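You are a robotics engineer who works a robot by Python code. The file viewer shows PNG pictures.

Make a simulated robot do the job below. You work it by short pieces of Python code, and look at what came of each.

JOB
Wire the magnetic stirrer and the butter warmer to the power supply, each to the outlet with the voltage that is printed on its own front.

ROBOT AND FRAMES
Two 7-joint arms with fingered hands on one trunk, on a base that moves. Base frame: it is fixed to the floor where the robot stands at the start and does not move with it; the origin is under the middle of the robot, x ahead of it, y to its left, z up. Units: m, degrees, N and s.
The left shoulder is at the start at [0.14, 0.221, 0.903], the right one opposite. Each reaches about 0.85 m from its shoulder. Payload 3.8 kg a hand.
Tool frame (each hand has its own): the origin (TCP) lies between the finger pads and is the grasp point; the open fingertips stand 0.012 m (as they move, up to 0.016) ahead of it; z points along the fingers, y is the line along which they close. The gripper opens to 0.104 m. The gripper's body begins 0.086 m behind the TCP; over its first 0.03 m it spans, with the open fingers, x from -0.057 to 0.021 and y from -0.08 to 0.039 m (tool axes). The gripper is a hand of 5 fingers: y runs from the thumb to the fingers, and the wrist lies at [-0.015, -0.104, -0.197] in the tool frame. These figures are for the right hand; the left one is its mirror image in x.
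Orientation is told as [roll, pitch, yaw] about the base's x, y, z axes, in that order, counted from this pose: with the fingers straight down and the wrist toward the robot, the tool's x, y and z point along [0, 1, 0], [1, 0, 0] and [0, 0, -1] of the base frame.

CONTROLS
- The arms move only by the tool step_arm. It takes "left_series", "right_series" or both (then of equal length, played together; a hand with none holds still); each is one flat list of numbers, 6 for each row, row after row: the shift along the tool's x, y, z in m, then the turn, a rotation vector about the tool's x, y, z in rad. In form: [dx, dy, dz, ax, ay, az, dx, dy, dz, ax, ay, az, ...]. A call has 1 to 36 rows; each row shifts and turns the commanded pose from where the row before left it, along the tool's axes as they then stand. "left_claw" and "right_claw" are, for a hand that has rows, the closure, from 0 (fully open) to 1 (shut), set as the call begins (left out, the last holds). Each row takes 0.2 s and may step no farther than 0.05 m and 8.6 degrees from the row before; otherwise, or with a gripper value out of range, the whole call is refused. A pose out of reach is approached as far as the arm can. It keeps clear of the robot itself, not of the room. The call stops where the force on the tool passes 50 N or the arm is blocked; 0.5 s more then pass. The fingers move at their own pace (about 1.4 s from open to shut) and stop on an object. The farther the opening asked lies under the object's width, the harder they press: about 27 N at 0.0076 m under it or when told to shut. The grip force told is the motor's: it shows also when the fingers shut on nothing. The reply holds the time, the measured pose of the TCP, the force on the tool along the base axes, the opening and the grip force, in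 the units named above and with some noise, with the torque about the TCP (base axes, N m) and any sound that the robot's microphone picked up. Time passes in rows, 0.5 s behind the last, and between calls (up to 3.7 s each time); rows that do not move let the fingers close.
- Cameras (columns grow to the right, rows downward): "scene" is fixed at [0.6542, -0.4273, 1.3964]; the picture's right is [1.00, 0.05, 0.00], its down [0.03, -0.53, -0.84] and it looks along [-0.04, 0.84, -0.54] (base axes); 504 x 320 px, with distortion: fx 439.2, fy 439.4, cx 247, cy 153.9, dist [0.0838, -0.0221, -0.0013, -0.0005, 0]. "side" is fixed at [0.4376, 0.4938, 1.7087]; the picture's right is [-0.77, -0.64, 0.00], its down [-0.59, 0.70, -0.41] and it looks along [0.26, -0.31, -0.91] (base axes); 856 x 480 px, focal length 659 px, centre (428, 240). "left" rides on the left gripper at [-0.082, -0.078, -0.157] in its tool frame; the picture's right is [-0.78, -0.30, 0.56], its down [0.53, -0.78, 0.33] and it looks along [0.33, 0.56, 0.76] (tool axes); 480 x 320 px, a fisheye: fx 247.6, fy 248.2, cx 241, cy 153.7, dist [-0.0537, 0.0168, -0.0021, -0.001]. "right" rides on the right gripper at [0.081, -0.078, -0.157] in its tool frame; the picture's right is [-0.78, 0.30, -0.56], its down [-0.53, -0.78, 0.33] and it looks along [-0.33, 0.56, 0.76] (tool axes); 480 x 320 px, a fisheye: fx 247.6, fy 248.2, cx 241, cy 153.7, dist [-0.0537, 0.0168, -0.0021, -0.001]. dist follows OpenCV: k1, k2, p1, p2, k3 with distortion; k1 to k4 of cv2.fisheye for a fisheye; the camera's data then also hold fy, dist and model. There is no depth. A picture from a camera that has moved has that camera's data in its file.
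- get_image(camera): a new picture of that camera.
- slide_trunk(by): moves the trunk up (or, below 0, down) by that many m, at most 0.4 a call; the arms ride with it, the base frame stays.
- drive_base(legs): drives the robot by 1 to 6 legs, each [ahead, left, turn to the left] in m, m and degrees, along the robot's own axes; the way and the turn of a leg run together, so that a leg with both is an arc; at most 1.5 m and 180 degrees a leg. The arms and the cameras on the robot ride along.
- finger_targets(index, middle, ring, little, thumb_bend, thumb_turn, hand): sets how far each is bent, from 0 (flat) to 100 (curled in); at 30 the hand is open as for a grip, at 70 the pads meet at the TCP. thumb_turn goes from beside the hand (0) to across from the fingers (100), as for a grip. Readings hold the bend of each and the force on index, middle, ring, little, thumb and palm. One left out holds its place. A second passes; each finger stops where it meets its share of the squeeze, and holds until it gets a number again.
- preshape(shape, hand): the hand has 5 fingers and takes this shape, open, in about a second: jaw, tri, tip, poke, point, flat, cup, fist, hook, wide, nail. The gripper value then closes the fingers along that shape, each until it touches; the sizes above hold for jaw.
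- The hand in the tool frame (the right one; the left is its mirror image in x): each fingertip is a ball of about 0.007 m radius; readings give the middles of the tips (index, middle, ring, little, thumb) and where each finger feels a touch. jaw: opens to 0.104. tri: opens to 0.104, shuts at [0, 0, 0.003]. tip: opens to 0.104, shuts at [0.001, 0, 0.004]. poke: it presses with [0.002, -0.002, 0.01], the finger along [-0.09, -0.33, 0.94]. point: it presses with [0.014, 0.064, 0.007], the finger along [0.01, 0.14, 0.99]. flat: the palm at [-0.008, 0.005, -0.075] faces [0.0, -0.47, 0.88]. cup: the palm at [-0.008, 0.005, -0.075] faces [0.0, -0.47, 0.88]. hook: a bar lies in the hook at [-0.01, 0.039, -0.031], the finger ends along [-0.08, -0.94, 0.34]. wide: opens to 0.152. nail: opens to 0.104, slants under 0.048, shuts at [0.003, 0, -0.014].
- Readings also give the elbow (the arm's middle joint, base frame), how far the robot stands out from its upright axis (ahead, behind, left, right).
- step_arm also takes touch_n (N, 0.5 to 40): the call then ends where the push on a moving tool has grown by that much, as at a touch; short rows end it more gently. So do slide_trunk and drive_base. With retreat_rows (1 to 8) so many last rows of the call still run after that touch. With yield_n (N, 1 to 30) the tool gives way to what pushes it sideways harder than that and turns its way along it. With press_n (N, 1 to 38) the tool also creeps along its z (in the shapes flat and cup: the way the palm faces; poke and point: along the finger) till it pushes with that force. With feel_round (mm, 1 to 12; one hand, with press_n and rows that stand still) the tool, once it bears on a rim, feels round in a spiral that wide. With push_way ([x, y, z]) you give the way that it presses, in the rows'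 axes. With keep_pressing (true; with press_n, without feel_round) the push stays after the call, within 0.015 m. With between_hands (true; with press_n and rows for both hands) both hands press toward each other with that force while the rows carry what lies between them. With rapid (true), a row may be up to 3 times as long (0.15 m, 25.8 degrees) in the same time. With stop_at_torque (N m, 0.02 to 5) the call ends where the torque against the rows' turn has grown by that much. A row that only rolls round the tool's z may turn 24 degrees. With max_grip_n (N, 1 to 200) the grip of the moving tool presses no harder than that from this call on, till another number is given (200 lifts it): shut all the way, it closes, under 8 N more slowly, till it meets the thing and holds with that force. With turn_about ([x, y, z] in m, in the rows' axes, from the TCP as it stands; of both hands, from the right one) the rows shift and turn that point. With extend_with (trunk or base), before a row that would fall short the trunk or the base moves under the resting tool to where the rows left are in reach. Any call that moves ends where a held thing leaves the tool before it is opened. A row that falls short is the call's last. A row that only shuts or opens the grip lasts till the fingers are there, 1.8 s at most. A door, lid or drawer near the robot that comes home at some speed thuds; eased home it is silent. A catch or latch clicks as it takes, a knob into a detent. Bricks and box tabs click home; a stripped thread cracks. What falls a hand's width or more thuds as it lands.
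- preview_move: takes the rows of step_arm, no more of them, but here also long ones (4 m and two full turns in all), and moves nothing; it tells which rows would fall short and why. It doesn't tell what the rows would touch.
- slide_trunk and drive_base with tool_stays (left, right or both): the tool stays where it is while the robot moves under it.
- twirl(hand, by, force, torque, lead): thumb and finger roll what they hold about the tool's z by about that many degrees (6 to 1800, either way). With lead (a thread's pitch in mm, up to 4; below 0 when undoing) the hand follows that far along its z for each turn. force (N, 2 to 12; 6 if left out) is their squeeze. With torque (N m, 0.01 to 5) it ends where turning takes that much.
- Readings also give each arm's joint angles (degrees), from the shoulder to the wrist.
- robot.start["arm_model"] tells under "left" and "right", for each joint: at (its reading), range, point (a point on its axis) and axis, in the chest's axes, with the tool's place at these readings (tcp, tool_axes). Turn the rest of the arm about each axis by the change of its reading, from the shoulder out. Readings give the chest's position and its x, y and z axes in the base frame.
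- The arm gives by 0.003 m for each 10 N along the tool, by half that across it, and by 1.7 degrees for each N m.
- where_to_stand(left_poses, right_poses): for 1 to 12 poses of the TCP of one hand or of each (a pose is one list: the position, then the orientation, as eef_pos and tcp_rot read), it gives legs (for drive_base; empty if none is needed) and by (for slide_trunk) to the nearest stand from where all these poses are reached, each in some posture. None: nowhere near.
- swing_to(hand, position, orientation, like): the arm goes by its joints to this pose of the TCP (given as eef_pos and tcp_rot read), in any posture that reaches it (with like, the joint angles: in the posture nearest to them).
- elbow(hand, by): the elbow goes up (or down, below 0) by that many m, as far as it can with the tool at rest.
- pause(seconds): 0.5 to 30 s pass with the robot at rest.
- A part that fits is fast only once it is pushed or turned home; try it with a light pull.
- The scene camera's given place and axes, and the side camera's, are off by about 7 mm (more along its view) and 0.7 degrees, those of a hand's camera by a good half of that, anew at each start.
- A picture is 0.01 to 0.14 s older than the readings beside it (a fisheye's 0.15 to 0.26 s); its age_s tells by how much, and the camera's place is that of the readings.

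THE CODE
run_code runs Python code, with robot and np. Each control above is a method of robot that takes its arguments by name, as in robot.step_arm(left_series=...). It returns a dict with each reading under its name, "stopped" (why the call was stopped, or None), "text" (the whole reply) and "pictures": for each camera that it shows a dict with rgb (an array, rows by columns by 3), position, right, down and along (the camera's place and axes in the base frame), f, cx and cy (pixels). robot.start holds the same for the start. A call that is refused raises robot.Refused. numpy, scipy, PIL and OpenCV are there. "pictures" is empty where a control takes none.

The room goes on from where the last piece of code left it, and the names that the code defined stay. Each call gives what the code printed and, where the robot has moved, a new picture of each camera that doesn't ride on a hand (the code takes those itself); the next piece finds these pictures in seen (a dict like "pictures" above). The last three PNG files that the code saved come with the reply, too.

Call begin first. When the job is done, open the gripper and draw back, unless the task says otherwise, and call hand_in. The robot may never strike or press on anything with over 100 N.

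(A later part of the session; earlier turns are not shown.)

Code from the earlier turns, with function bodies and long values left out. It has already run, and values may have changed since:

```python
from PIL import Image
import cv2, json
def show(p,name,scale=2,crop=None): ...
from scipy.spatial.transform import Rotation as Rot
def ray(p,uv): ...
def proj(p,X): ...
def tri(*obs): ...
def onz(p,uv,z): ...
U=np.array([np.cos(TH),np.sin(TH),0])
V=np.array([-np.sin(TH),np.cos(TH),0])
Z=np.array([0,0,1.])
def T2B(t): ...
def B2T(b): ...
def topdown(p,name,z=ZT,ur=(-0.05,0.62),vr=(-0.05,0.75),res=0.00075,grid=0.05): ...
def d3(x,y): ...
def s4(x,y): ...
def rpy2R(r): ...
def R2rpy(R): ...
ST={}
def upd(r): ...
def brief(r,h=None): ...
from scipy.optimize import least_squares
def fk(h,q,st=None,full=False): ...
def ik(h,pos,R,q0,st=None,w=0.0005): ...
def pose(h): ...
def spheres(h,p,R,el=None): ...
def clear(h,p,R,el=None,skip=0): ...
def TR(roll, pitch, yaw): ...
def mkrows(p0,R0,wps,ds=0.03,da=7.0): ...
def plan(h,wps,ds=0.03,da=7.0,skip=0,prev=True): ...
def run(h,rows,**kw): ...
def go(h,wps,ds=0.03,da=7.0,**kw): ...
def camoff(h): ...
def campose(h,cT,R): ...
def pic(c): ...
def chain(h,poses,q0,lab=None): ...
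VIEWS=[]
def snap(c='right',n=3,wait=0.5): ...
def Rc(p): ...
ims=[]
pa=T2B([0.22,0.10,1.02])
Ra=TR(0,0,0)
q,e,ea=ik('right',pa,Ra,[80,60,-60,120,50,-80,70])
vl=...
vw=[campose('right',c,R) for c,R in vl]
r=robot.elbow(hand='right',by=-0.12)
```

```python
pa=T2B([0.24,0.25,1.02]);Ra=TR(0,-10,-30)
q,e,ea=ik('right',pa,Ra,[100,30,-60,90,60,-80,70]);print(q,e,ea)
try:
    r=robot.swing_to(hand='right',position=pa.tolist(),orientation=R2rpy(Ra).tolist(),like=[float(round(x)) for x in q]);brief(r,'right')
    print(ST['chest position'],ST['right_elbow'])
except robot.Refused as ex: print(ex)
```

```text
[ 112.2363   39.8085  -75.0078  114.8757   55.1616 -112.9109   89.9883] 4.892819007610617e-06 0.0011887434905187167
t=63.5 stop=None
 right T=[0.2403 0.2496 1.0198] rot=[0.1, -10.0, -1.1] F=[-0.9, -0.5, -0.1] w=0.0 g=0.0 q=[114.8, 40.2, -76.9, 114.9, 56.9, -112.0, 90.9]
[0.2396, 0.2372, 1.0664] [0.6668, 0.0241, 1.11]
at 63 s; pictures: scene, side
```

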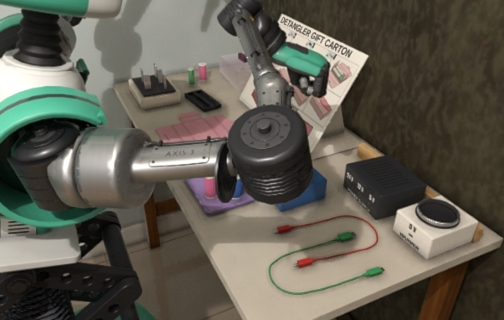

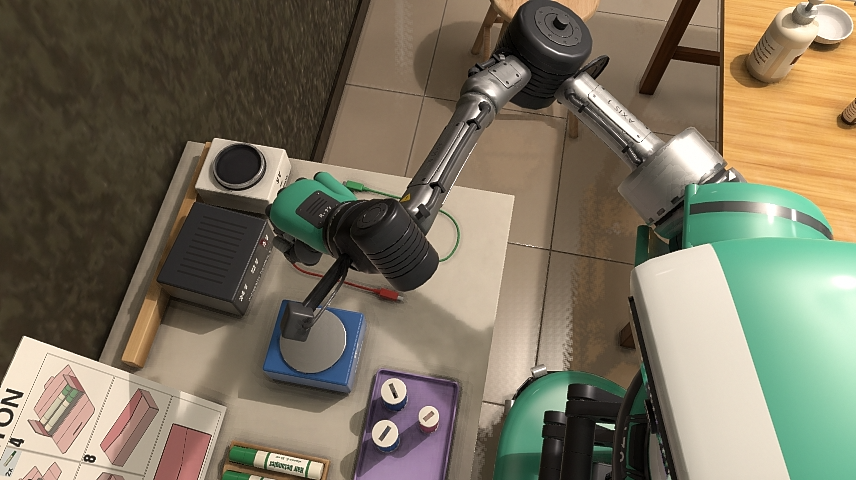

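```python
ims=[]
for w in vw:
    rows=plan('right',[w])
    r=run('right',rows)
    if r['stopped']: break
    ims.append(snap()['rgb']);print(ST['chest position'])
Image.fromarray(np.vstack([np.hstack(ims[0:2]),np.hstack(ims[2:4])])).resize((1920,1280),Image.LANCZOS).save('a.png')
```

```text
rows 7 clear (np.float64(0.1003), 'stir', 4) ikerr 0.0 q [ 116.   54. -101.  127.   70. -113.  138.]
every row is in reach
right fingertips at the last pose, as now bent (base frame): [[0.709, 0.235, 0.921], [0.698, 0.224, 0.92], [0.686, 0.214, 0.926], [0.678, 0.205, 0.93], [0.736, 0.23, 0.882]]
t=65.3 stop=None
 right T=[0.1498 0.1572 0.863 ] rot=[0.1, 0.1, -41.1] F=[-0.6, 0.6, -0.6] w=0.0 g=0.0 q=[126.2, 51.9, -114.1, 126.8, 74.0, -105.9, 140.1]
[0.2384, 0.2345, 1.0756]
rows 8 clear (np.float64(0.091), 'table', 0) ikerr 0.0 q [ 130.   75. -121.  135.   54.  -73.   81.]
every row is in reach
right fingertips at the last pose, as now bent (base frame): [[0.732, 0.227, 0.91], [0.734, 0.213, 0.909], [0.735, 0.196, 0.915], [0.739, 0.185, 0.919], [0.751, 0.247, 0.871]]
t=68.7 stop=None
 right T=[0.1736 0.141  0.8518] rot=[-0.1, -0.2, 14.0] F=[-0.4, 0.1, -0.3] w=0.0 g=0.1 q=[130.0, 75.4, -120.7, 135.2, 53.7, -72.8, 80.7]
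[0.2384, 0.2344, 1.0749]
rows 8 clear (np.float64(0.0898), 'table', 0) ikerr 0.0 q [ 130.   80. -120.  120.   89.  -47.    4.]
every row is in reach
right fingertips at the last pose, as now bent (base frame): [[0.756, 0.231, 0.912], [0.769, 0.224, 0.911], [0.782, 0.214, 0.917], [0.793, 0.21, 0.921], [0.754, 0.259, 0.873]]
t=71.2 stop=None
 right T=[0.1996 0.1388 0.8527] rot=[0.0, 0.1, 64.2] F=[-0.5, -1.1, -0.2] w=0.0 g=0.0 q=[127.2, 79.8, -118.3, 119.4, 89.0, -47.0, 3.6]
[0.2369, 0.2338, 1.0774]
rows 8 clear (np.float64(0.0766), 'stir', 3) ikerr 0.0 q [ 119.   70. -112.  104.  128.  -64.  -69.]
every row is in reach
right fingertips at the last pose, as now bent (base frame): [[0.727, 0.228, 0.902], [0.741, 0.235, 0.901], [0.756, 0.24, 0.907], [0.766, 0.247, 0.911], [0.703, 0.243, 0.863]]
t=73.8 stop=None
 right T=[0.1728 0.1589 0.844 ] rot=[0.0, -0.2, 119.2] F=[0.5, 0.0, -0.2] w=0.0 g=0.1 q=[120.7, 69.8, -114.3, 103.9, 128.9, -63.8, -69.6]
[0.2368, 0.2344, 1.0779]
at 74 s; pictures: scene, side, a.png
```

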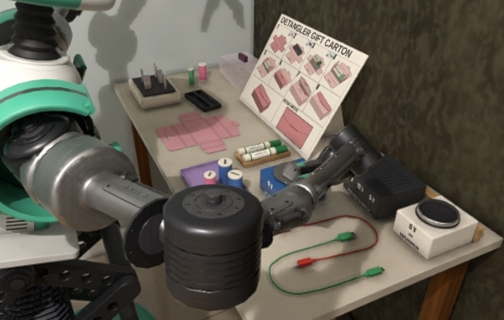

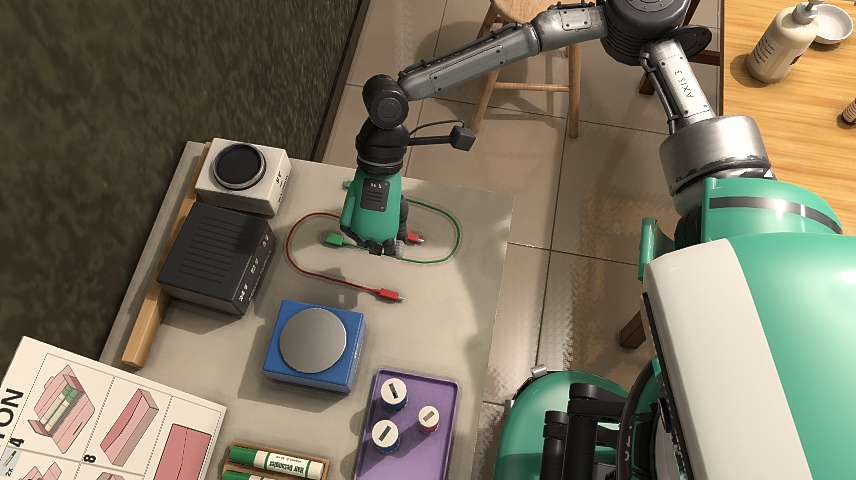

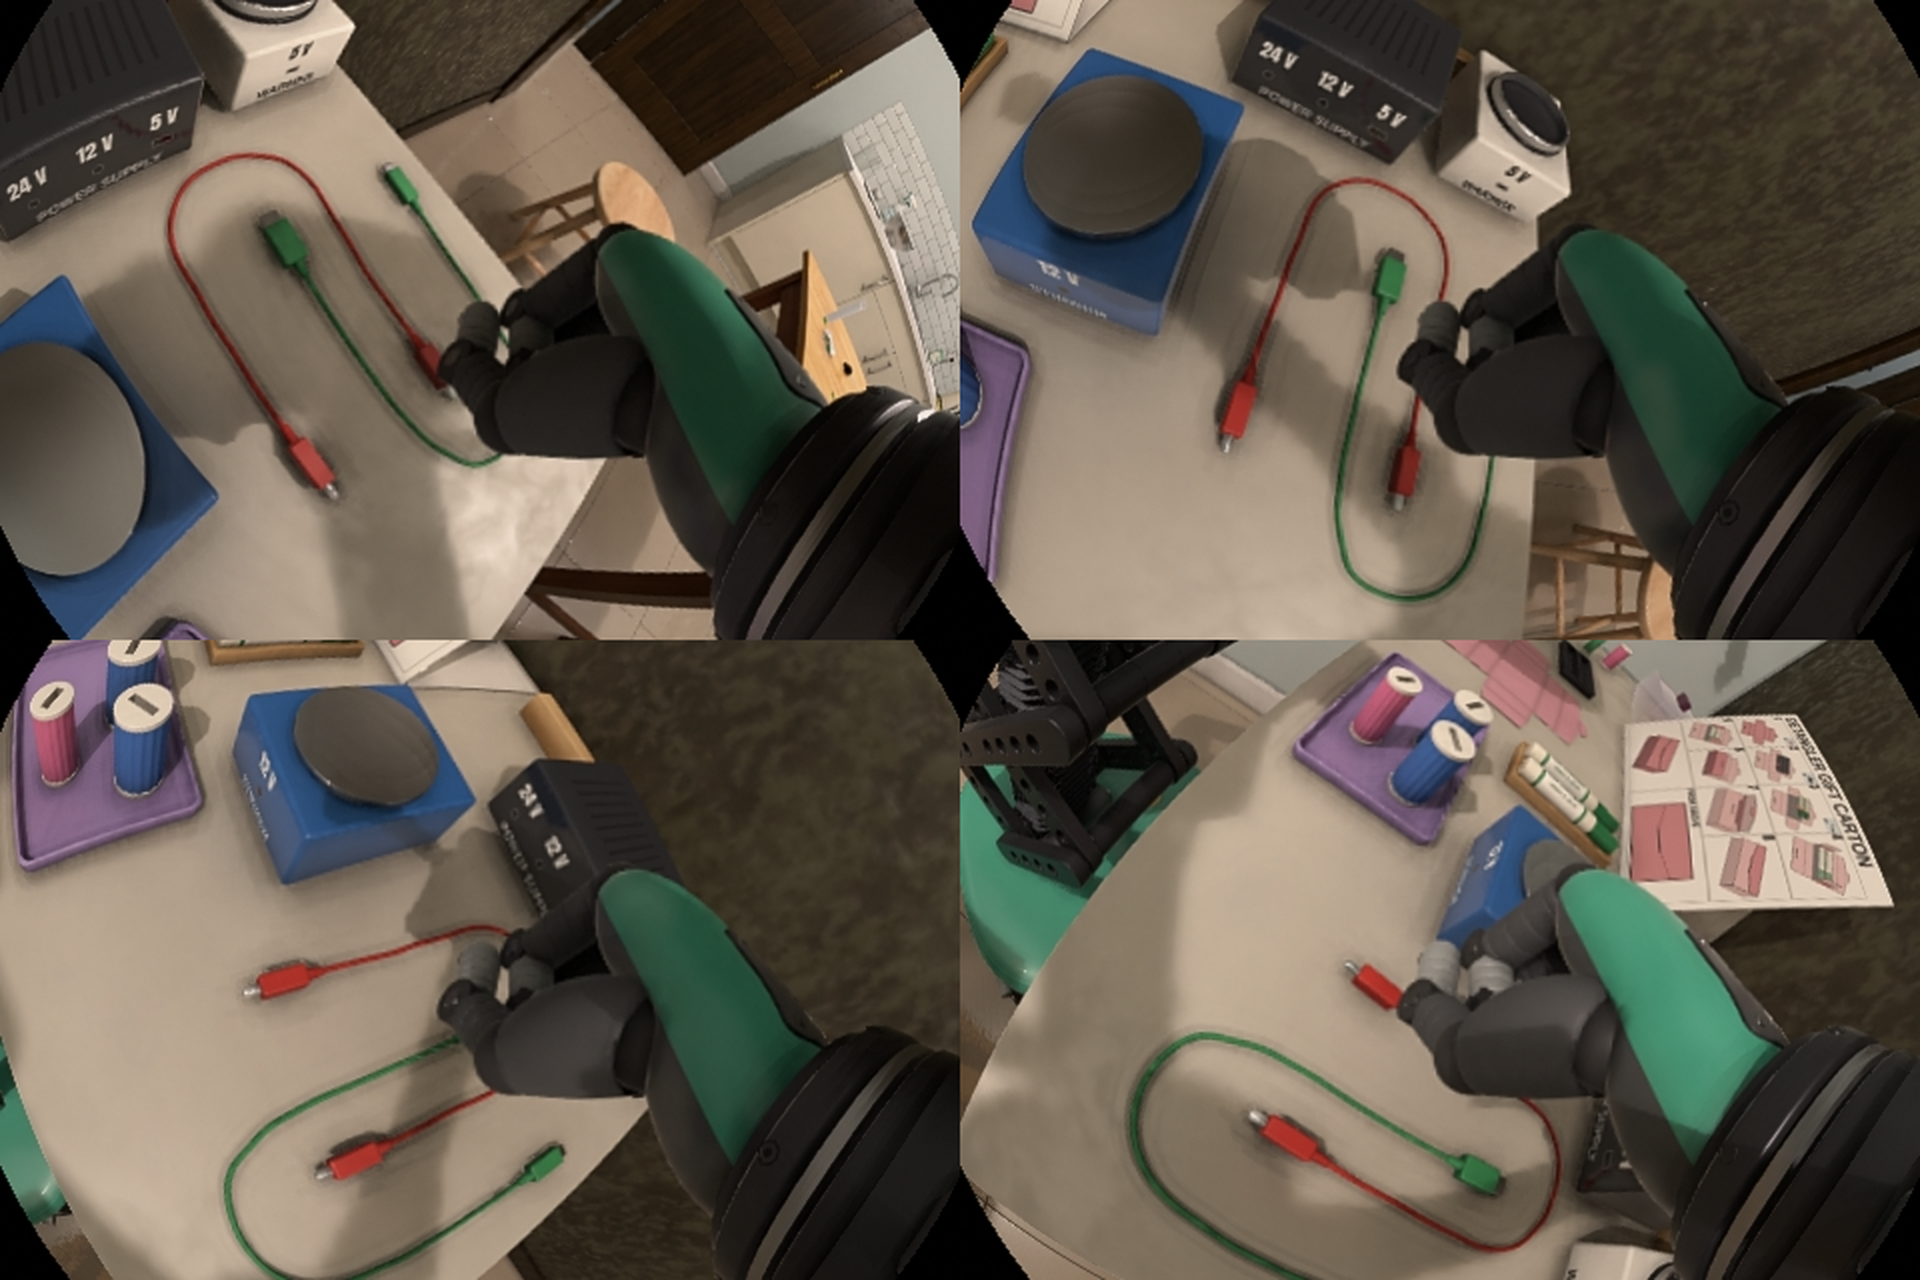

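```python
def sc(x,y,s): return ((x+0.5)/s-0.5,(y+0.5)/s-0.5)
man={0:(3,dict(s24=(116,590),s12=(229,682),s5=(357,766),sw=(669,883))),1:(3,dict(sst=(220,587),s12=(559,514),s5=(635,565))),
2:(2,dict(sst=(130,351),s24=(390,366),s12=(437,409),sw=(613,535))),3:(2,dict(s24=(69,186),s12=(112,225),s5=(164,268),sw=(332,371))),
4:(2,dict(sw=(81,462))),5:(2,dict(s12=(22,476),s5=(132,549),sw=(358,610))),6:(2,dict(s12=(7,155),s5=(70,200),sw=(215,264))),
7:(2,dict(s24=(33,203),s12=(98,170),s5=(165,139),sw=(293,70))),8:(2,dict(s24=(308,74),s12=(363,103),s5=(417,133),sw=(542,187),sst=(101,290))),
9:(2,dict(sst=(259,151),s24=(515,174),s12=(539,222))),10:(2,dict(s5=(641,517)))}
OBS=[(i,k,sc(*xy,s)) for i,(s,d) in man.items() for k,xy in d.items()]
CAL={'right':np.zeros(6),'left':np.zeros(6),'side':np.zeros(6),'scene':np.zeros(6)}
def cor(p,c=None):
    c=CAL[p['cam']] if c is None else c
    R=Rc(p);u,_,vt=np.linalg.svd(R);R=u@vt
    q=dict(p);q['position']=np.array(p['position'])+R@c[:3];R2=R@Rot.from_rotvec(c[3:]).as_matrix()
    q['right'],q['down'],q['along']=R2.T;return q
def BA(OBS,cams=('right',),verbose=True,sig=0.3):
    names=sorted({k for _,k,_ in OBS if sum(1 for o in OBS if o[1]==k)>1})
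    OB=[o for o in OBS if o[1] in names]
    X0=[tri(*[(cor(VIEWS[i]),uv) for i,kk,uv in OB if kk==k])[0] for k in names]
    vi=sorted({o[0] for o in OB});nc=len(cams)
    idx={i:([names.index(k) for j,k,_ in OB if j==i],np.array([uv for j,_,uv in OB if j==i])) for i in vi}
    def f(x):
        C={c:x[6*n:6*n+6] for n,c in enumerate(cams)};X=x[6*nc:].reshape(-1,3);o=[]
        for i in vi:
            p=VIEWS[i];o.append(((proj(cor(p,C.get(p['cam'])),X[idx[i][0]])-idx[i][1])/sig).ravel())
        for c in cams: o.append(C[c]/np.array([.005]*3+[.01]*3))
        return np.concatenate(o)
    s=least_squares(f,np.r_[np.concatenate([CAL[c] for c in cams]),np.ravel(X0)],loss='soft_l1',x_scale=0.001)
    cov=np.linalg.inv(s.jac.T@s.jac);sd=np.sqrt(np.diag(cov))
    for n,c in enumerate(cams): CAL[c]=s.x[6*n:6*n+6];print(c,CAL[c],'sd',sd[6*n:6*n+6])
    X=s.x[6*nc:].reshape(-1,3);res=s.fun[:-6*nc].reshape(-1,2)*sig
    print('rms',np.sqrt((res**2).mean()),'n',len(res))
    if verbose:
        for n,k in enumerate(names): print(k,B2T(X[n]),sd[6*nc+3*n:6*nc+3*n+3])
        j=0
        for i in vi:
            n=len(idx[i][0]);print('view',i,n,res[j:j+n].mean(0).round(2),np.abs(res[j:j+n]).max().round(2));j+=n
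    return dict(zip(names,X))
PT=BA(OBS)
M=np.array([p['R'].T@(p['position']-p['tcp']) for p in VIEWS]);print(M.mean(0),M.std(0))
```

```text
right [ 0.0002 -0.0004 -0.0059 -0.0036  0.0047 -0.005 ] sd [0.0006 0.0005 0.0002 0.0014 0.0017 0.0012]
rms 0.672646207828828 n 35
s12 [0.3622 0.2099 0.7892] [0.0007 0.0005 0.0008]
s24 [0.3681 0.2528 0.7874] [0.0006 0.0007 0.0008]
s5 [0.3573 0.1677 0.7903] [0.0005 0.0004 0.0007]
sst [0.1856 0.3049 0.7892] [0.0004 0.0006 0.0006]
sw [0.3684 0.0601 0.7896] [0.0006 0.0004 0.0006]
view 0 4 [-0.2   1.21] 2.01
view 1 3 [-0.56 -0.23] 0.74
view 2 4 [ 0.51 -0.25] 1.15
view 3 4 [ 0.96 -0.31] 1.24
view 4 1 [ 0.14 -1.16] 1.16
view 5 3 [-0.21  0.15] 0.37
view 6 3 [0.49 0.46] 1.15
view 7 4 [-0.35  0.02] 1.27
view 8 5 [0.39 0.04] 1.84
view 9 3 [-1.21 -0.06] 1.52
view 10 1 [0.9  0.04] 0.9
[ 0.0806 -0.0779 -0.1579] [0.0008 0.0009 0.0008]
at 74 s; pictures: none, as the robot has not moved
```

```python
A=[];B=[];C=[];ims=[]
for i in range(8):
    r=robot.pause(seconds=0.5);upd(r);p=pic('right');ims.append(p['rgb'].astype(np.float32).mean(2))
    A.append(np.r_[r['right_eef_pos'],r['right_tcp_rot']]);B.append(np.r_[p['position'],p['along']]);C.append(np.r_[fk('right',r['right_joint angles'])[0],r['robot x, y, heading']])
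print(np.array(A));print(np.array(B));print(np.array(C))
print([np.round(cv2.phaseCorrelate(ims[0][:,:200],a[:,:200])[0],2) for a in ims])
```

```text
[[  0.7296   0.2373   0.8437   0.1     -0.4    119.1   ]
 [  0.7297   0.2373   0.8437   0.1     -0.4    119.1   ]
 [  0.7297   0.2373   0.8437   0.1     -0.4    119.1   ]
 [  0.7297   0.2373   0.8437   0.1     -0.4    119.1   ]
 [  0.7296   0.2373   0.8436   0.1     -0.4    119.1   ]
 [  0.7297   0.2373   0.8437   0.1     -0.4    119.1   ]
 [  0.7297   0.2373   0.8437   0.1     -0.4    119.1   ]
 [  0.7297   0.2373   0.8437   0.1     -0.4    119.1   ]]
[[ 0.6974  0.1288  1.0026  0.0195  0.65   -0.7597]
 [ 0.6974  0.1288  1.0026  0.0195  0.65   -0.7597]
 [ 0.6974  0.1288  1.0026  0.0195  0.65   -0.7597]
 [ 0.6974  0.1288  1.0026  0.0195  0.65   -0.7597]
 [ 0.6974  0.1288  1.0025  0.0195  0.65   -0.7597]
 [ 0.6974  0.1288  1.0026  0.0195  0.65   -0.7597]
 [ 0.6974  0.1288  1.0026  0.0195  0.65   -0.7597]
 [ 0.6974  0.1288  1.0026  0.0195  0.65   -0.7597]]
[[ 0.7298  0.2371  0.8465  0.2019  0.2183 28.2   ]
 [ 0.7298  0.2371  0.8465  0.2019  0.2183 28.2   ]
 [ 0.7298  0.2371  0.8465  0.2019  0.2183 28.2   ]
 [ 0.7298  0.2371  0.8465  0.2019  0.2183 28.2   ]
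 [ 0.7298  0.2371  0.8465  0.2019  0.2183 28.2   ]
 [ 0.7298  0.2371  0.8465  0.2019  0.2183 28.2   ]
 [ 0.7298  0.2371  0.8465  0.2019  0.2183 28.2   ]
 [ 0.7298  0.2371  0.8465  0.2019  0.2183 28.2   ]]
[array([0., 0.]), array([-0.01, -0.02]), array([-0.01, -0.02]), array([ 0.  , -0.01]), array([-0.01, -0.01]), array([-0.01, -0.01]), array([ 0.  , -0.01]), array([-0.01, -0.01])]
at 78 s; pictures: scene, side
```

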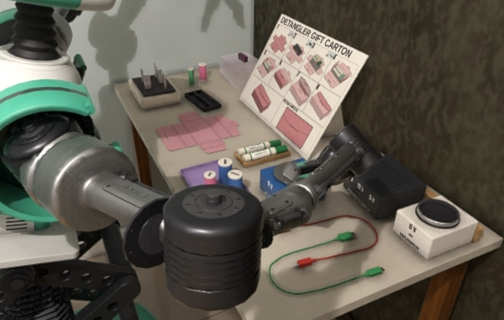

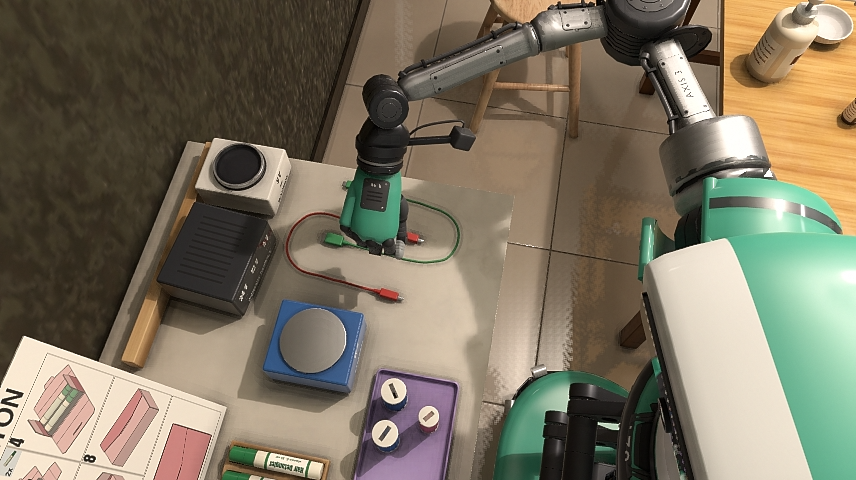

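```python
for d in [[0.004,0,0],[-0.004,0,0],[0,0.004,0],[0,-0.004,0],[0,0,-0.004],[0,0,0.004],[0,0,0],[0,0,0]]:
    r=robot.step_arm(right_series=d+[0,0,0]);r=robot.pause(seconds=0.5);upd(r);p=pic('right')
    print(d,np.round((B2T(r['right_eef_pos'])-B2T(A[-1][:3]))*1000,1),r['right_tcp_rot'],np.round((B2T(p['position'])-B2T(B[-1][:3]))*1000,1),p['along'],np.round(cv2.phaseCorrelate(ims[0][:,:200],p['rgb'].astype(np.float32).mean(2)[:,:200])[0],2))
```

```text
[0.004, 0, 0] [-4.1 -0.4  1.7] [0.1, -0.3, 119.1] [-4.8 -0.3 -0.8] [ 0.0194  0.6519 -0.7581] [0.66 0.75]
[-0.004, 0, 0] [-1.6 -0.  -0.1] [0.1, -0.3, 119.1] [-1.9  0.9 -1.9] [ 0.02    0.6508 -0.759 ] [0.4  0.19]
[0, 0.004, 0] [-1.8  3.   1.2] [0.1, -0.3, 119.1] [-1.5  4.1 -1.1] [ 0.0201  0.6512 -0.7586] [-0.28  0.97]
[0, -0.004, 0] [0.1 0.2 0.8] [0.1, -0.4, 119.1] [-0.2 -1.  -1.2] [ 0.0208  0.6511 -0.7587] [ 0.12 -0.  ]
[0, 0, -0.004] [-0.9 -0.2  3.3] [0.1, -0.3, 119.1] [-0.4 -0.3  2.6] [ 0.021   0.6514 -0.7584] [-0.01  0.68]
[0, 0, 0.004] [-1.   0.1  2. ] [0.1, -0.3, 119.1] [-0.4  1.  -0.8] [ 0.0206  0.6508 -0.759 ] [-0.05  0.02]
[0, 0, 0] [-1.  -0.   1.9] [0.1, -0.3, 119.1] [-0.4  0.9 -0.9] [ 0.0207  0.6509 -0.7589] [-0.1   0.02]
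[0, 0, 0] [-1.   0.1  2. ] [0.1, -0.3, 119.1] [-0.4  1.  -0.8] [ 0.0207  0.6509 -0.7589] [-0.11  0.03]
at 87 s; pictures: scene, side
```

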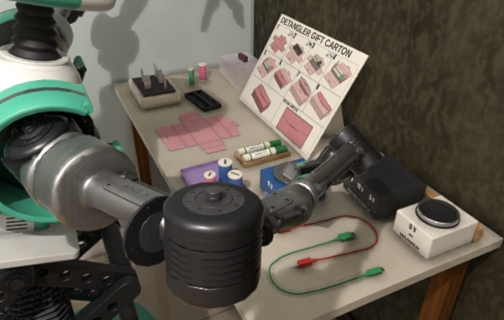

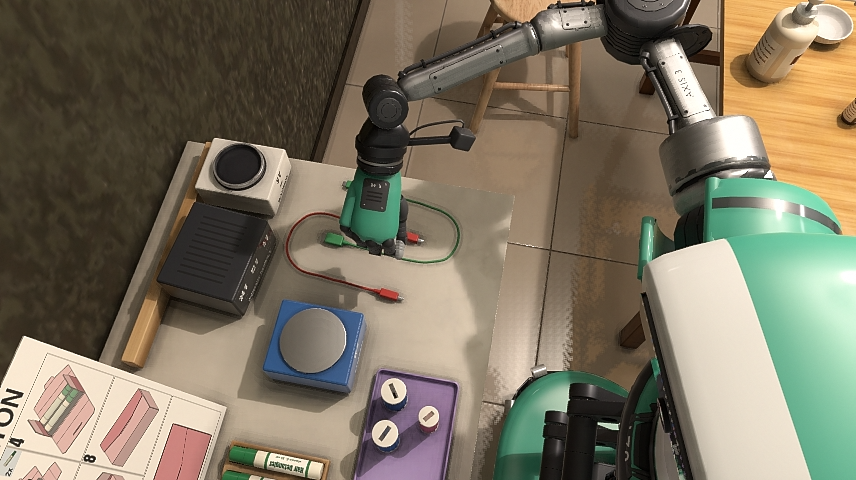

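```python
MO={'right':M.mean(0)}
MR={'right':Rot.from_matrix([p['R'].T@Rc(p) for p in VIEWS]).mean().as_matrix()}
print(np.degrees([Rot.from_matrix(MR['right'].T@p['R'].T@Rc(p)).as_rotvec() for p in VIEWS]).std(0))
def fuse(p):
    h=p['cam']
    if h in MO and 'pos_raw' not in p:
        p['pos_raw']=np.array(p['position']);Rt=Rot.from_matrix([p['R'],Rc(p)@MR[h].T]).mean().as_matrix()
        p['position']=0.5*(p['pos_raw']+p['tcp']+Rt@MO[h]);p['right'],p['down'],p['along']=(Rt@MR[h]).T
        p['Rf']=Rt;p['tcpf']=p['position']-Rt@MO[h]
    return p
for p in VIEWS: fuse(p)
def cor(p,c=None,d=None):
    c=CAL[p['cam']] if c is None else c
    d=p.get('d',np.zeros(6)) if d is None else d
    R=Rc(p);u,_,vt=np.linalg.svd(R);R=u@vt
    q=dict(p);q['position']=np.array(p['position'])+R@c[:3]+d[:3];R2=Rot.from_rotvec(d[3:]).as_matrix()@R@Rot.from_rotvec(c[3:]).as_matrix()
    q['right'],q['down'],q['along']=R2.T;return q
def BA(OBS,cams=('right',),verbose=True,sig=0.25):
    names=sorted({k for _,k,_ in OBS if sum(1 for o in OBS if o[1]==k)>1})
    OB=[o for o in OBS if o[1] in names]
    X0=[tri(*[(cor(VIEWS[i]),uv) for i,kk,uv in OB if kk==k])[0] for k in names]
    vi=sorted({o[0] for o in OB});nc=len(cams);nv=len(vi);n0=6*(nc+nv)
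    idx={i:([names.index(k) for j,k,_ in OB if j==i],np.array([uv for j,_,uv in OB if j==i])) for i in vi}
    def f(x):
        C={c:x[6*n:6*n+6] for n,c in enumerate(cams)};Dd=x[6*nc:n0].reshape(-1,6);X=x[n0:].reshape(-1,3);o=[]
        for n,i in enumerate(vi):
            p=VIEWS[i];o.append(((proj(cor(p,C.get(p['cam']),Dd[n]),X[idx[i][0]])-idx[i][1])/sig).ravel())
        for c in cams: o.append(C[c]/np.array([.005]*3+[.01]*3))
        o.append((Dd/np.array([.0005]*3+[.0015]*3)).ravel())
        return np.concatenate(o)
    s=least_squares(f,np.r_[np.concatenate([CAL[c] for c in cams]),np.concatenate([VIEWS[i].get('d',np.zeros(6)) for i in vi]),np.ravel(X0)],loss='soft_l1',f_scale=1.5,x_scale=0.001,max_nfev=25)
    cov=np.linalg.inv(s.jac.T@s.jac);sd=np.sqrt(np.diag(cov))
    for n,c in enumerate(cams): CAL[c]=s.x[6*n:6*n+6];print(c,CAL[c],'sd',sd[6*n:6*n+6])
    for n,i in enumerate(vi): VIEWS[i]['d']=s.x[6*(nc+n):6*(nc+n)+6]
    X=s.x[n0:].reshape(-1,3);res=s.fun[:-n0].reshape(-1,2)*sig
    print('rms',np.sqrt((res**2).mean()),'n',len(res))
    if verbose:
        for n,k in enumerate(names): print(k,B2T(X[n]),sd[n0+3*n:n0+3*n+3])
        j=0
        for i in vi:
            n=len(idx[i][0]);print('view',i,n,np.abs(res[j:j+n]).max().round(2),np.round(VIEWS[i]['d']*1000,1));j+=n
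    return dict(zip(names,X))
PT=BA(OBS)
def rect(p,c,ex,ey,w,h,res=0.0002):
    xs=(np.arange(int(round(w/res)))+0.5)*res-w/2;ys=(np.arange(int(round(h/res)))+0.5)*res-h/2
    X=c+xs[None,:,None]*ex+ys[:,None,None]*ey
    uv=proj(p,X.reshape(-1,3)).reshape(len(ys),len(xs),2).astype(np.float32)
    return cv2.remap(np.ascontiguousarray(p['rgb']),uv[...,0],uv[...,1],cv2.INTER_CUBIC)
def dirT(a): a=np.radians(a);return np.cos(a)*U+np.sin(a)*V
def sheet(ims,name,cols):
    ims=[a.copy() for a in ims]
    while len(ims)%cols: ims.append(np.zeros_like(ims[0]))
    Image.fromarray(np.vstack([np.hstack(ims[i:i+cols]) for i in range(0,len(ims),cols)])).save(name)
def lab(a,t): a=a.copy();cv2.putText(a,str(t),(3,14),0,0.5,(255,255,0),1);return a
sheet([lab(rect(cor(p),PT['s12'],dirT(-96.5),-Z,0.14,0.08,0.0003),i) for i,p in enumerate(VIEWS)],'a.png',4)
sheet([lab(rect(cor(p),T2B([0.21,0.12,0.768]),-V,-U,0.22,0.2,0.0004),i) for i,p in enumerate(VIEWS) if i in(1,2,3,6,7,8,9,10)],'b.png',3)
```

```text
[0.1071 0.0727 0.0718]
right [-0.0002 -0.0009 -0.006  -0.0039  0.0045 -0.0056] sd [0.0009 0.0007 0.0005 0.002  0.0021 0.0019]
rms 0.2928812753061148 n 35
s12 [0.3625 0.2106 0.7887] [0.0007 0.0007 0.0011]
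s24 [0.3678 0.2535 0.7877] [0.0007 0.0009 0.0012]
s5 [0.3578 0.1683 0.7897] [0.0008 0.0007 0.0011]
sst [0.1859 0.3064 0.7888] [0.0006 0.0007 0.001 ]
sw [0.3684 0.0607 0.7897] [0.001  0.0006 0.0011]
view 0 4 0.34 [ 0.4 -0.3 -0.7 -1.2  0.2  0. ]
view 1 3 0.37 [-0.3  0.2 -0.1 -0.1  0.1  0.4]
view 2 4 0.75 [ 0.   0.2  0.3  0.9 -0.6  0.5]
view 3 4 0.31 [-0.1 -0.2  0.1  0.1 -0.1 -0.3]
view 4 1 0.09 [ 0.2  0.4  0.3  0.5 -0.6  0.4]
view 5 3 0.2 [-0.9  0.3 -0.3 -0.2  0.7  0.3]
view 6 3 0.75 [ 0.2 -1.   0.1 -0.4 -0.1 -1.2]
view 7 4 1.19 [ 0.  -0.1 -0.  -0.3 -0.2 -0.7]
view 8 5 0.49 [ 0.2 -0.  -0.6  0.1  0.5  0.6]
view 9 3 0.94 [-0.7  0.1  0.1  0.6  2.2  0.1]
view 10 1 0.25 [ 0.5  0.1  0.6  1.2 -2.1 -0.6]
at 87 s; pictures: a.png, b.png
```

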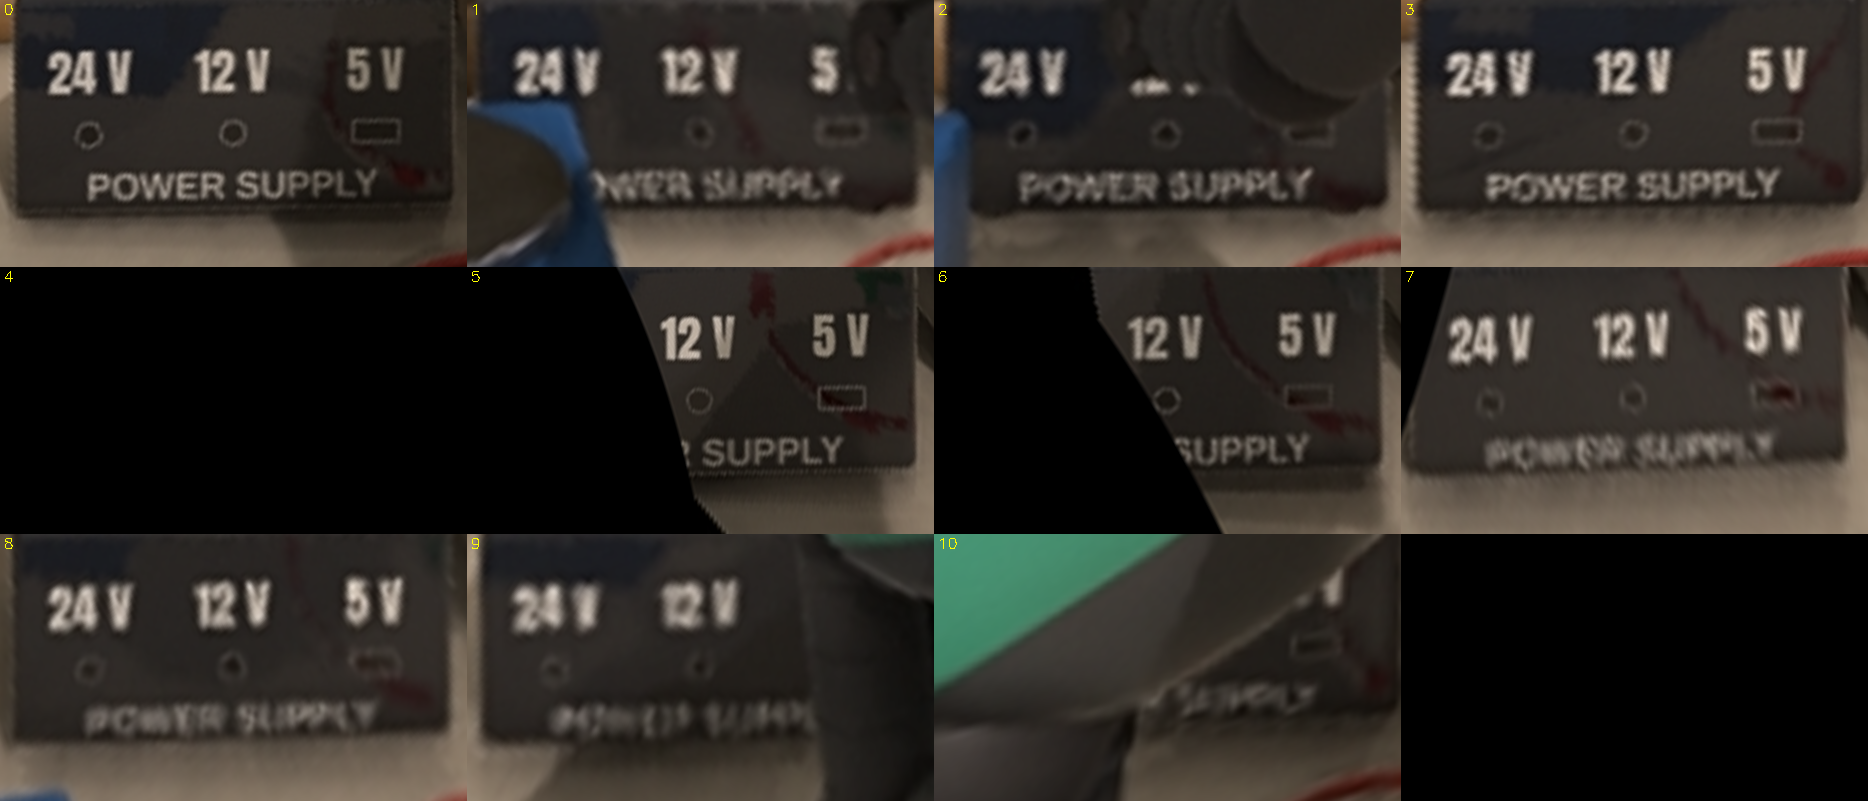

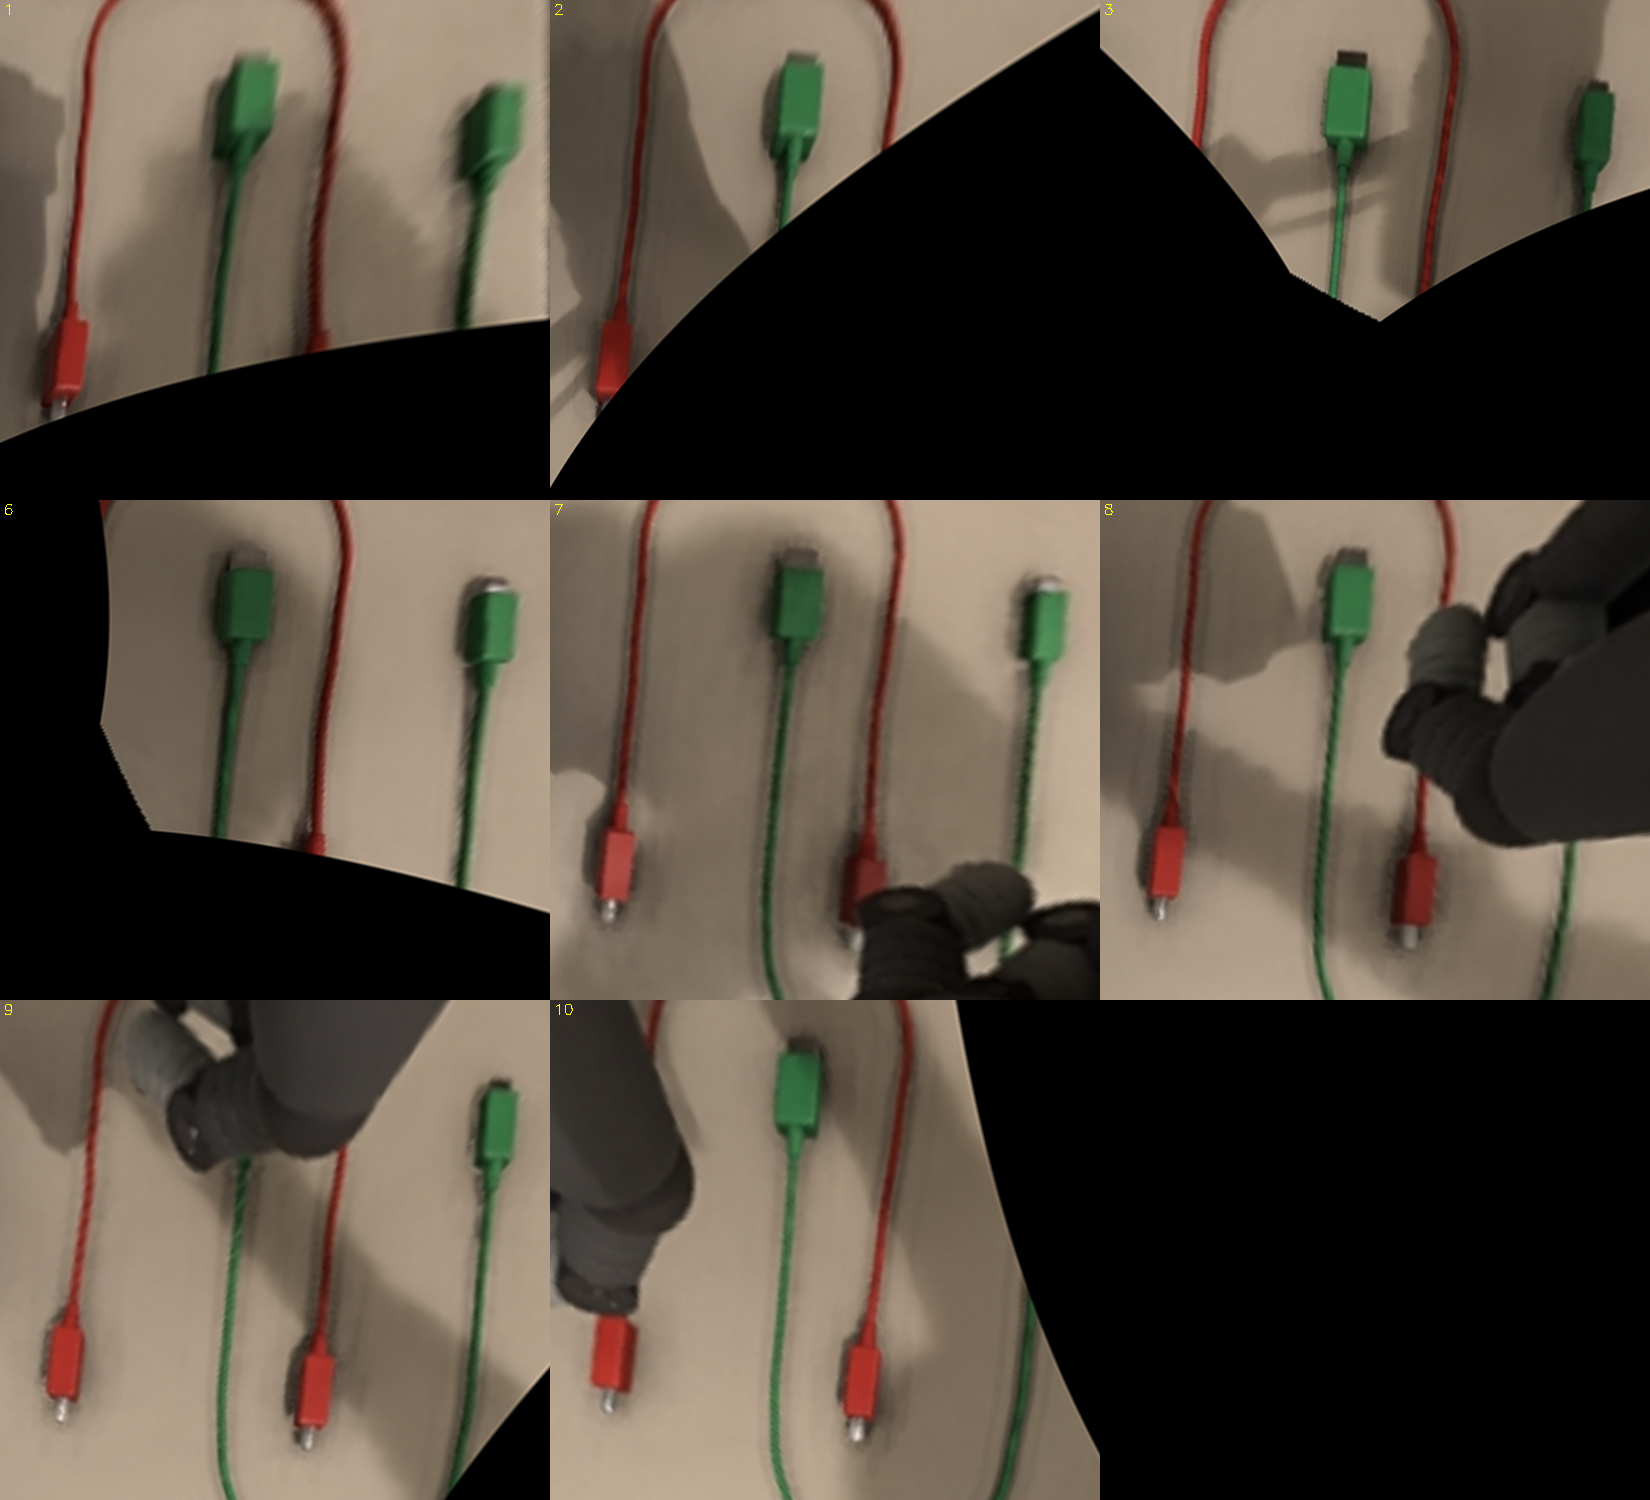

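```python
def gray(a): return a.astype(np.float32).mean(2)
def match(p,ref,c,ex,ey,w,h,res=0.0003,m=0.004):
    a=gray(rect(p,c,ex,ey,w+2*m,h+2*m,res))
    if (a<6).mean()>0.15: return None
    n=np.cross(ex,ey);d=c-p['position'];
    if abs(n@d)/np.linalg.norm(d)<0.33: return None
    s=cv2.matchTemplate(a,ref,cv2.TM_CCOEFF_NORMED);y,x=np.unravel_index(s.argmax(),s.shape)
    if min(x,y)==0 or y==s.shape[0]-1 or x==s.shape[1]-1: return None
    dx=0.5*(s[y,x-1]-s[y,x+1])/(s[y,x-1]-2*s[y,x]+s[y,x+1]);dy=0.5*(s[y-1,x]-s[y+1,x])/(s[y-1,x]-2*s[y,x]+s[y+1,x])
    ox=(x+dx-(s.shape[1]-1)/2)*res;oy=(y+dy-(s.shape[0]-1)/2)*res
    return s.max(),proj(p,c+ox*ex+oy*ey)[0],(ox,oy)
exP=dirT(-96.3);exW=dirT(-90);exS=dirT(-90)
FE={'L24':(PT['s24']+Z*0.0175,exP,0.03,0.018,0),'L12':(PT['s12']+Z*0.0175,exP,0.028,0.018,0),'L5':(PT['s5']+Z*0.0175,exP,0.024,0.018,0),
'LPOW':(PT['s12']-Z*0.0155-exP*0.025,exP,0.04,0.011,0),'LSUP':(PT['s12']-Z*0.0155+exP*0.023,exP,0.042,0.011,0),
'LW5':(PT['sw']+Z*0.013,exW,0.022,0.016,0),'LWW':(PT['sw']-Z*0.012,exW,0.05,0.011,3),'LWs':(PT['sw'],exW,0.016,0.009,4),
'LS12':(PT['sst']+Z*0.016,exS,0.028,0.018,1),'LSS':(PT['sst']-Z*0.015,exS,0.05,0.012,1)}
REF={k:gray(rect(cor(VIEWS[i]),c,ex,-Z,w,h,0.0003)) for k,(c,ex,w,h,i) in FE.items()}
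def featobs(i,thr=0.88):
    o=[];p=cor(VIEWS[i])
    for k,(c,ex,w,h,_) in FE.items():
        m=match(p,REF[k],PT.get(k,c),ex,-Z,w,h)
        if m and m[0]>thr: o.append((i,k,tuple(m[1])))
    return o
def mask(a,col):
    a=a.astype(np.float32);r,g,b=a[...,0],a[...,1],a[...,2];s=r+g+b+1e-3
    return (r/s if col=='r' else g/s)
def plugc(i,c,col,ang):
    p=cor(VIEWS[i]);a=rect(p,c,-V,-U,0.036,0.05,0.0002)
    if (gray(a)<6).mean()>0.01: return None
    m=(mask(a,col)>(0.53 if col=='r' else 0.42)).astype(np.uint8)
    m=cv2.morphologyEx(m,cv2.MORPH_OPEN,cv2.getStructuringElement(cv2.MORPH_RECT,(45,10)))
    if m.sum()<5000: return None
    y,x=np.nonzero(m);X=c-V*((x.mean()+0.5)*0.0002-0.018)-U*((y.mean()+0.5)*0.0002-0.025)
    return tuple(proj(p,X)[0])
PL={'rA':(T2B([0.165,0.204,0.763]),'r',[1,7,8,9]),'rB':(T2B([0.154,0.104,0.763]),'r',[8,9,10]),'gA':(T2B([0.27,0.13,0.763]),'g',[2,3,6,7,8,10]),'gB':(T2B([0.26,0.031,0.763]),'g',[3,6,7,9])}
O2=[]
for i in range(len(VIEWS)): O2+=featobs(i)
for k,(c,col,vs) in PL.items():
    for i in vs:
        uv=plugc(i,c,col,0)
        if uv: O2.append((i,k,uv))
print({k:[i for i,kk,_ in O2 if kk==k] for k in list(FE)+list(PL)})
OBS2=[o for o in OBS if o[0]<7]+O2
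PT=BA(OBS2,sig=0.2)
```

```text
{'L24': [0, 1, 2, 3, 7, 8, 9], 'L12': [0, 1, 3, 5, 6, 7, 8, 9], 'L5': [0, 3, 5, 6, 7, 8], 'LPOW': [0, 3], 'LSUP': [0], 'LW5': [0, 2, 3, 4, 5, 6, 7, 8], 'LWW': [0, 2, 3, 4, 5, 6, 7, 8], 'LWs': [0, 2, 3, 4, 5, 6, 7, 8], 'LS12': [1, 2, 9], 'LSS': [1, 2], 'rA': [7, 8, 9], 'rB': [8, 9, 10], 'gA': [2, 3, 6, 7, 8, 10], 'gB': [3, 6, 7, 9]}
right [-0.0007 -0.0005 -0.005  -0.0008  0.0018 -0.0031] sd [0.0006 0.0005 0.0004 0.0015 0.0014 0.0015]
rms 0.13618968871882675 n 90
L12 [0.3638 0.2115 0.8058] [0.0006 0.0006 0.001 ]
L24 [0.3676 0.2541 0.8055] [0.0006 0.0007 0.001 ]
L5 [0.3601 0.169  0.8063] [0.0007 0.0005 0.001 ]
LPOW [0.3659 0.2363 0.7731] [0.0009 0.0011 0.0013]
LS12 [0.1868 0.3066 0.8045] [0.0006 0.0006 0.0009]
LSS [0.1869 0.3065 0.7736] [0.0006 0.0007 0.001 ]
LW5 [0.3713 0.0609 0.8014] [0.0009 0.0004 0.001 ]
LWW [0.3713 0.0607 0.7762] [0.0009 0.0004 0.0011]
LWs [0.3709 0.0606 0.7879] [0.0009 0.0004 0.0011]
gA [0.2687 0.1311 0.766 ] [0.0005 0.0004 0.0011]
gB [0.2606 0.0311 0.7643] [0.0007 0.0005 0.0013]
rA [0.1659 0.2046 0.7682] [0.0004 0.0004 0.0014]
rB [0.1545 0.1055 0.7678] [0.0004 0.0004 0.0014]
s12 [0.3637 0.2113 0.7883] [0.0007 0.0006 0.001 ]
s24 [0.3684 0.2542 0.7878] [0.0009 0.0011 0.0012]
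s5 [0.3593 0.1691 0.7892] [0.0007 0.0005 0.0011]
sst [0.1866 0.3065 0.7887] [0.0006 0.0007 0.001 ]
sw [0.3706 0.0609 0.7886] [0.0009 0.0004 0.0011]
view 0 11 0.3 [ 0.4 -0.3 -0.9 -0.7  0.5  0.1]
view 1 7 0.38 [ 0.2  0.1 -0.1 -0.5  0.5 -0.3]
view 2 11 0.78 [ 0.6 -0.1  0.3  0.6 -1.6 -0.5]
view 3 13 0.36 [-0.1 -0.9  0.3  0.1 -0.6 -0.4]
view 4 4 0.49 [ 0.1  0.7  0.3  0.5 -0.3  0.6]
view 5 8 0.38 [-0.8  0.8 -0.5 -0.1  0.6  1. ]
view 6 10 0.51 [ 0.2 -0.4  0.2 -0.2 -0.3 -1.4]
view 7 9 0.11 [-0.2  0.  -0.2  0.1  0.6  0.6]
view 8 9 0.21 [-0.   0.  -0.   0.1  0.6  0.1]
view 9 6 0.25 [-0.4  0.3  0.3  1.3 -0.1 -0.6]
view 10 2 0.06 [-0.2 -0.2 -0.  -0.3  0.3  0.2]
at 87 s; pictures: none, as the robot has not moved
```

```python
from scipy.optimize import minimize
def plugpts(L,W,H):
    b=np.array([[x,y,z] for x in(-L/2,L/2) for y in(-W/2,W/2) for z in(-H/2,H/2)])
    e=0.0007;pts=[]
    for c in b:
        s=np.sign(c)
        for k in range(3): q=c-s*e;q[k]=c[k];pts.append(q)
    a=np.arange(10)*np.pi/5
    cone=[[-L/2,0.0033*np.cos(t),0.0033*np.sin(t)] for t in a]+[[-L/2-0.012,0.0022*np.cos(t),0.0022*np.sin(t)] for t in a]
    return np.array(pts),np.array(cone)
def soft(p,col,c,half=26,ss=6):
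    uv=proj(p,c)[0];x0,y0=int(uv[0])-half,int(uv[1])-half
    a=np.pad(p['rgb'],((60,60),(60,60),(0,0)))[y0+60:y0+60+2*half,x0+60:x0+60+2*half].astype(np.float32)
    r,g,b=a[...,0],a[...,1],a[...,2]
    return a,x0,y0
def render(p,parts,x0,y0,n,ss=6):
    im=np.zeros((n*ss,n*ss),np.uint8)
    for P in parts:
        uv=(proj(p,P)-[x0,y0]+0.5)*ss-0.5
        cv2.fillConvexPoly(im,cv2.convexHull(np.round(uv*16).astype(np.int32)),255,cv2.LINE_AA,4)
    return cv2.GaussianBlur(cv2.resize(im.astype(np.float32)/255,(n,n),interpolation=cv2.INTER_AREA),(0,0),0.7)
def chroma(a,col):
    r,g,b=a[...,0],a[...,1],a[...,2];s=r+g+b+8
    return np.clip(((r/s-0.40)/0.22) if col=='r' else ((g/s-0.345)/0.15),0,1)
def fitplug(k,col,vs,yaw0,dims0):
    c0=PT[k];dat=[]
    for i in vs:
        p=cor(VIEWS[i]);a,x0,y0=soft(p,col,c0,32);m=chroma(a,col)
        Rm=Rot.from_euler('z',yaw0+29,degrees=True).as_matrix();b,_=plugpts(0.032,0.024,0.018)
        w=(render(p,[c0+b@Rm.T],x0,y0,64)>0.5)*(a.mean(2)>8)
        dat.append((p,m,x0,y0,w))
    def f(x):
        Rm=Rot.from_euler('z',x[3]+29,degrees=True).as_matrix();b,cn=plugpts(*(x[4:7]/1000));c=c0+x[:3]/1000
        return np.concatenate([((render(p,[c+b@Rm.T,c+cn@Rm.T],x0,y0,64)-m)*w).ravel() for p,m,x0,y0,w in dat])
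    def J(x):
        return np.array([(f(x+d)-f(x-d))/0.6 for d in np.eye(7)*0.3]).T
    s=least_squares(f,np.r_[0,0,0,yaw0,dims0],jac=J,max_nfev=15)
    print(k,B2T(c0+s.x[:3]/1000),s.x[3:].round(1));return c0+s.x[:3]/1000,s.x[3],s.x[4:]
FP={}
for k,y,d in[('rA',174.5,[28,12,11]),('rB',174.5,[28,12,11]),('gA',-4,[28,17,9]),('gB',-4,[28,12,8])]:
    FP[k]=fitplug(k,PL[k][1],PL[k][2],y,d)
r=robot.preshape(shape='tri',hand='right');upd(r)
Rg=TR(0,0,84.5)
r=go('right',[(T2B([0.10,0.21,0.83]),Rg),(T2B([0.10,0.21,0.79]),Rg)],right_claw=0.72)
r=robot.pause(seconds=1.0);upd(r);print(r['right_fingertips'],r['right_width'])
r=run('right',[[0,0,0.001,0,0,0]]*30,touch_n=2.5);print(r['right_fingertips'],r['right_finger forces'])
def fpos(h='right'):
    upd(robot.pause(seconds=0.5));p=pic(h);t,R=pose(h)
    Rt=Rot.from_matrix([R,Rc(p)@MR[h].T]).mean().as_matrix()
    return 0.5*(t+p['position']-Rt@MO[h]),Rt
print(B2T(fpos()[0]),ST['right_wrist_force'],ST['right_finger forces'])
```

```text
rA [0.1655 0.2045 0.7685] [174.4  25.8  10.8   7.6]
rB [0.1543 0.1054 0.7675] [174.1  26.2  11.3   7.3]
gA [0.2691 0.1311 0.7658] [-5.5 25.9 14.1  8. ]
gB [0.261  0.031  0.7645] [-5.7 26.  10.7  5.4]
t=89.7 stop=None
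 right T=[0.1001 0.2083 0.7881] rot=[0.2, 0.1, 113.4] F=[0.2, 0.2, -0.1] w=0.0284 g=0.0 q=[117.7, 74.9, -122.6, 122.4, 113.9, -46.3, -53.9]
[[0.0086, 0.0214, 0.0039], [-0.0087, 0.0216, 0.0042], [-0.0245, -0.0065, -0.0552], [-0.035, -0.0074, -0.0616], [-0.0003, -0.0223, 0.0029]] 0.0276
t=94.8 stop=stopped in row 18 (right hand): the force on the tool changed by as much as was asked; the commanded pose now lies on the row's line, as far along as the tool got
 right T=[0.1007 0.2102 0.7717] rot=[0.2, 0.1, 113.4] F=[-0.1, 0.4, 1.3] w=0.0277 g=0.0 q=[113.7, 74.8, -119.8, 122.1, 112.3, -45.4, -53.8]
[[0.0088, 0.0213, 0.004], [-0.0087, 0.0216, 0.0042], [-0.0245, -0.0065, -0.0552], [-0.035, -0.0074, -0.0616], [-0.0003, -0.0223, 0.0029]] [1.1, 0.1, 0.1, 0.1, 0.5, 0.0]
[0.1002 0.2098 0.7722] [-0.9, -0.7, 0.9] [0.8, 0.0, 0.0, 0.0, 0.4, 0.0]
at 95 s; pictures: scene, side
```

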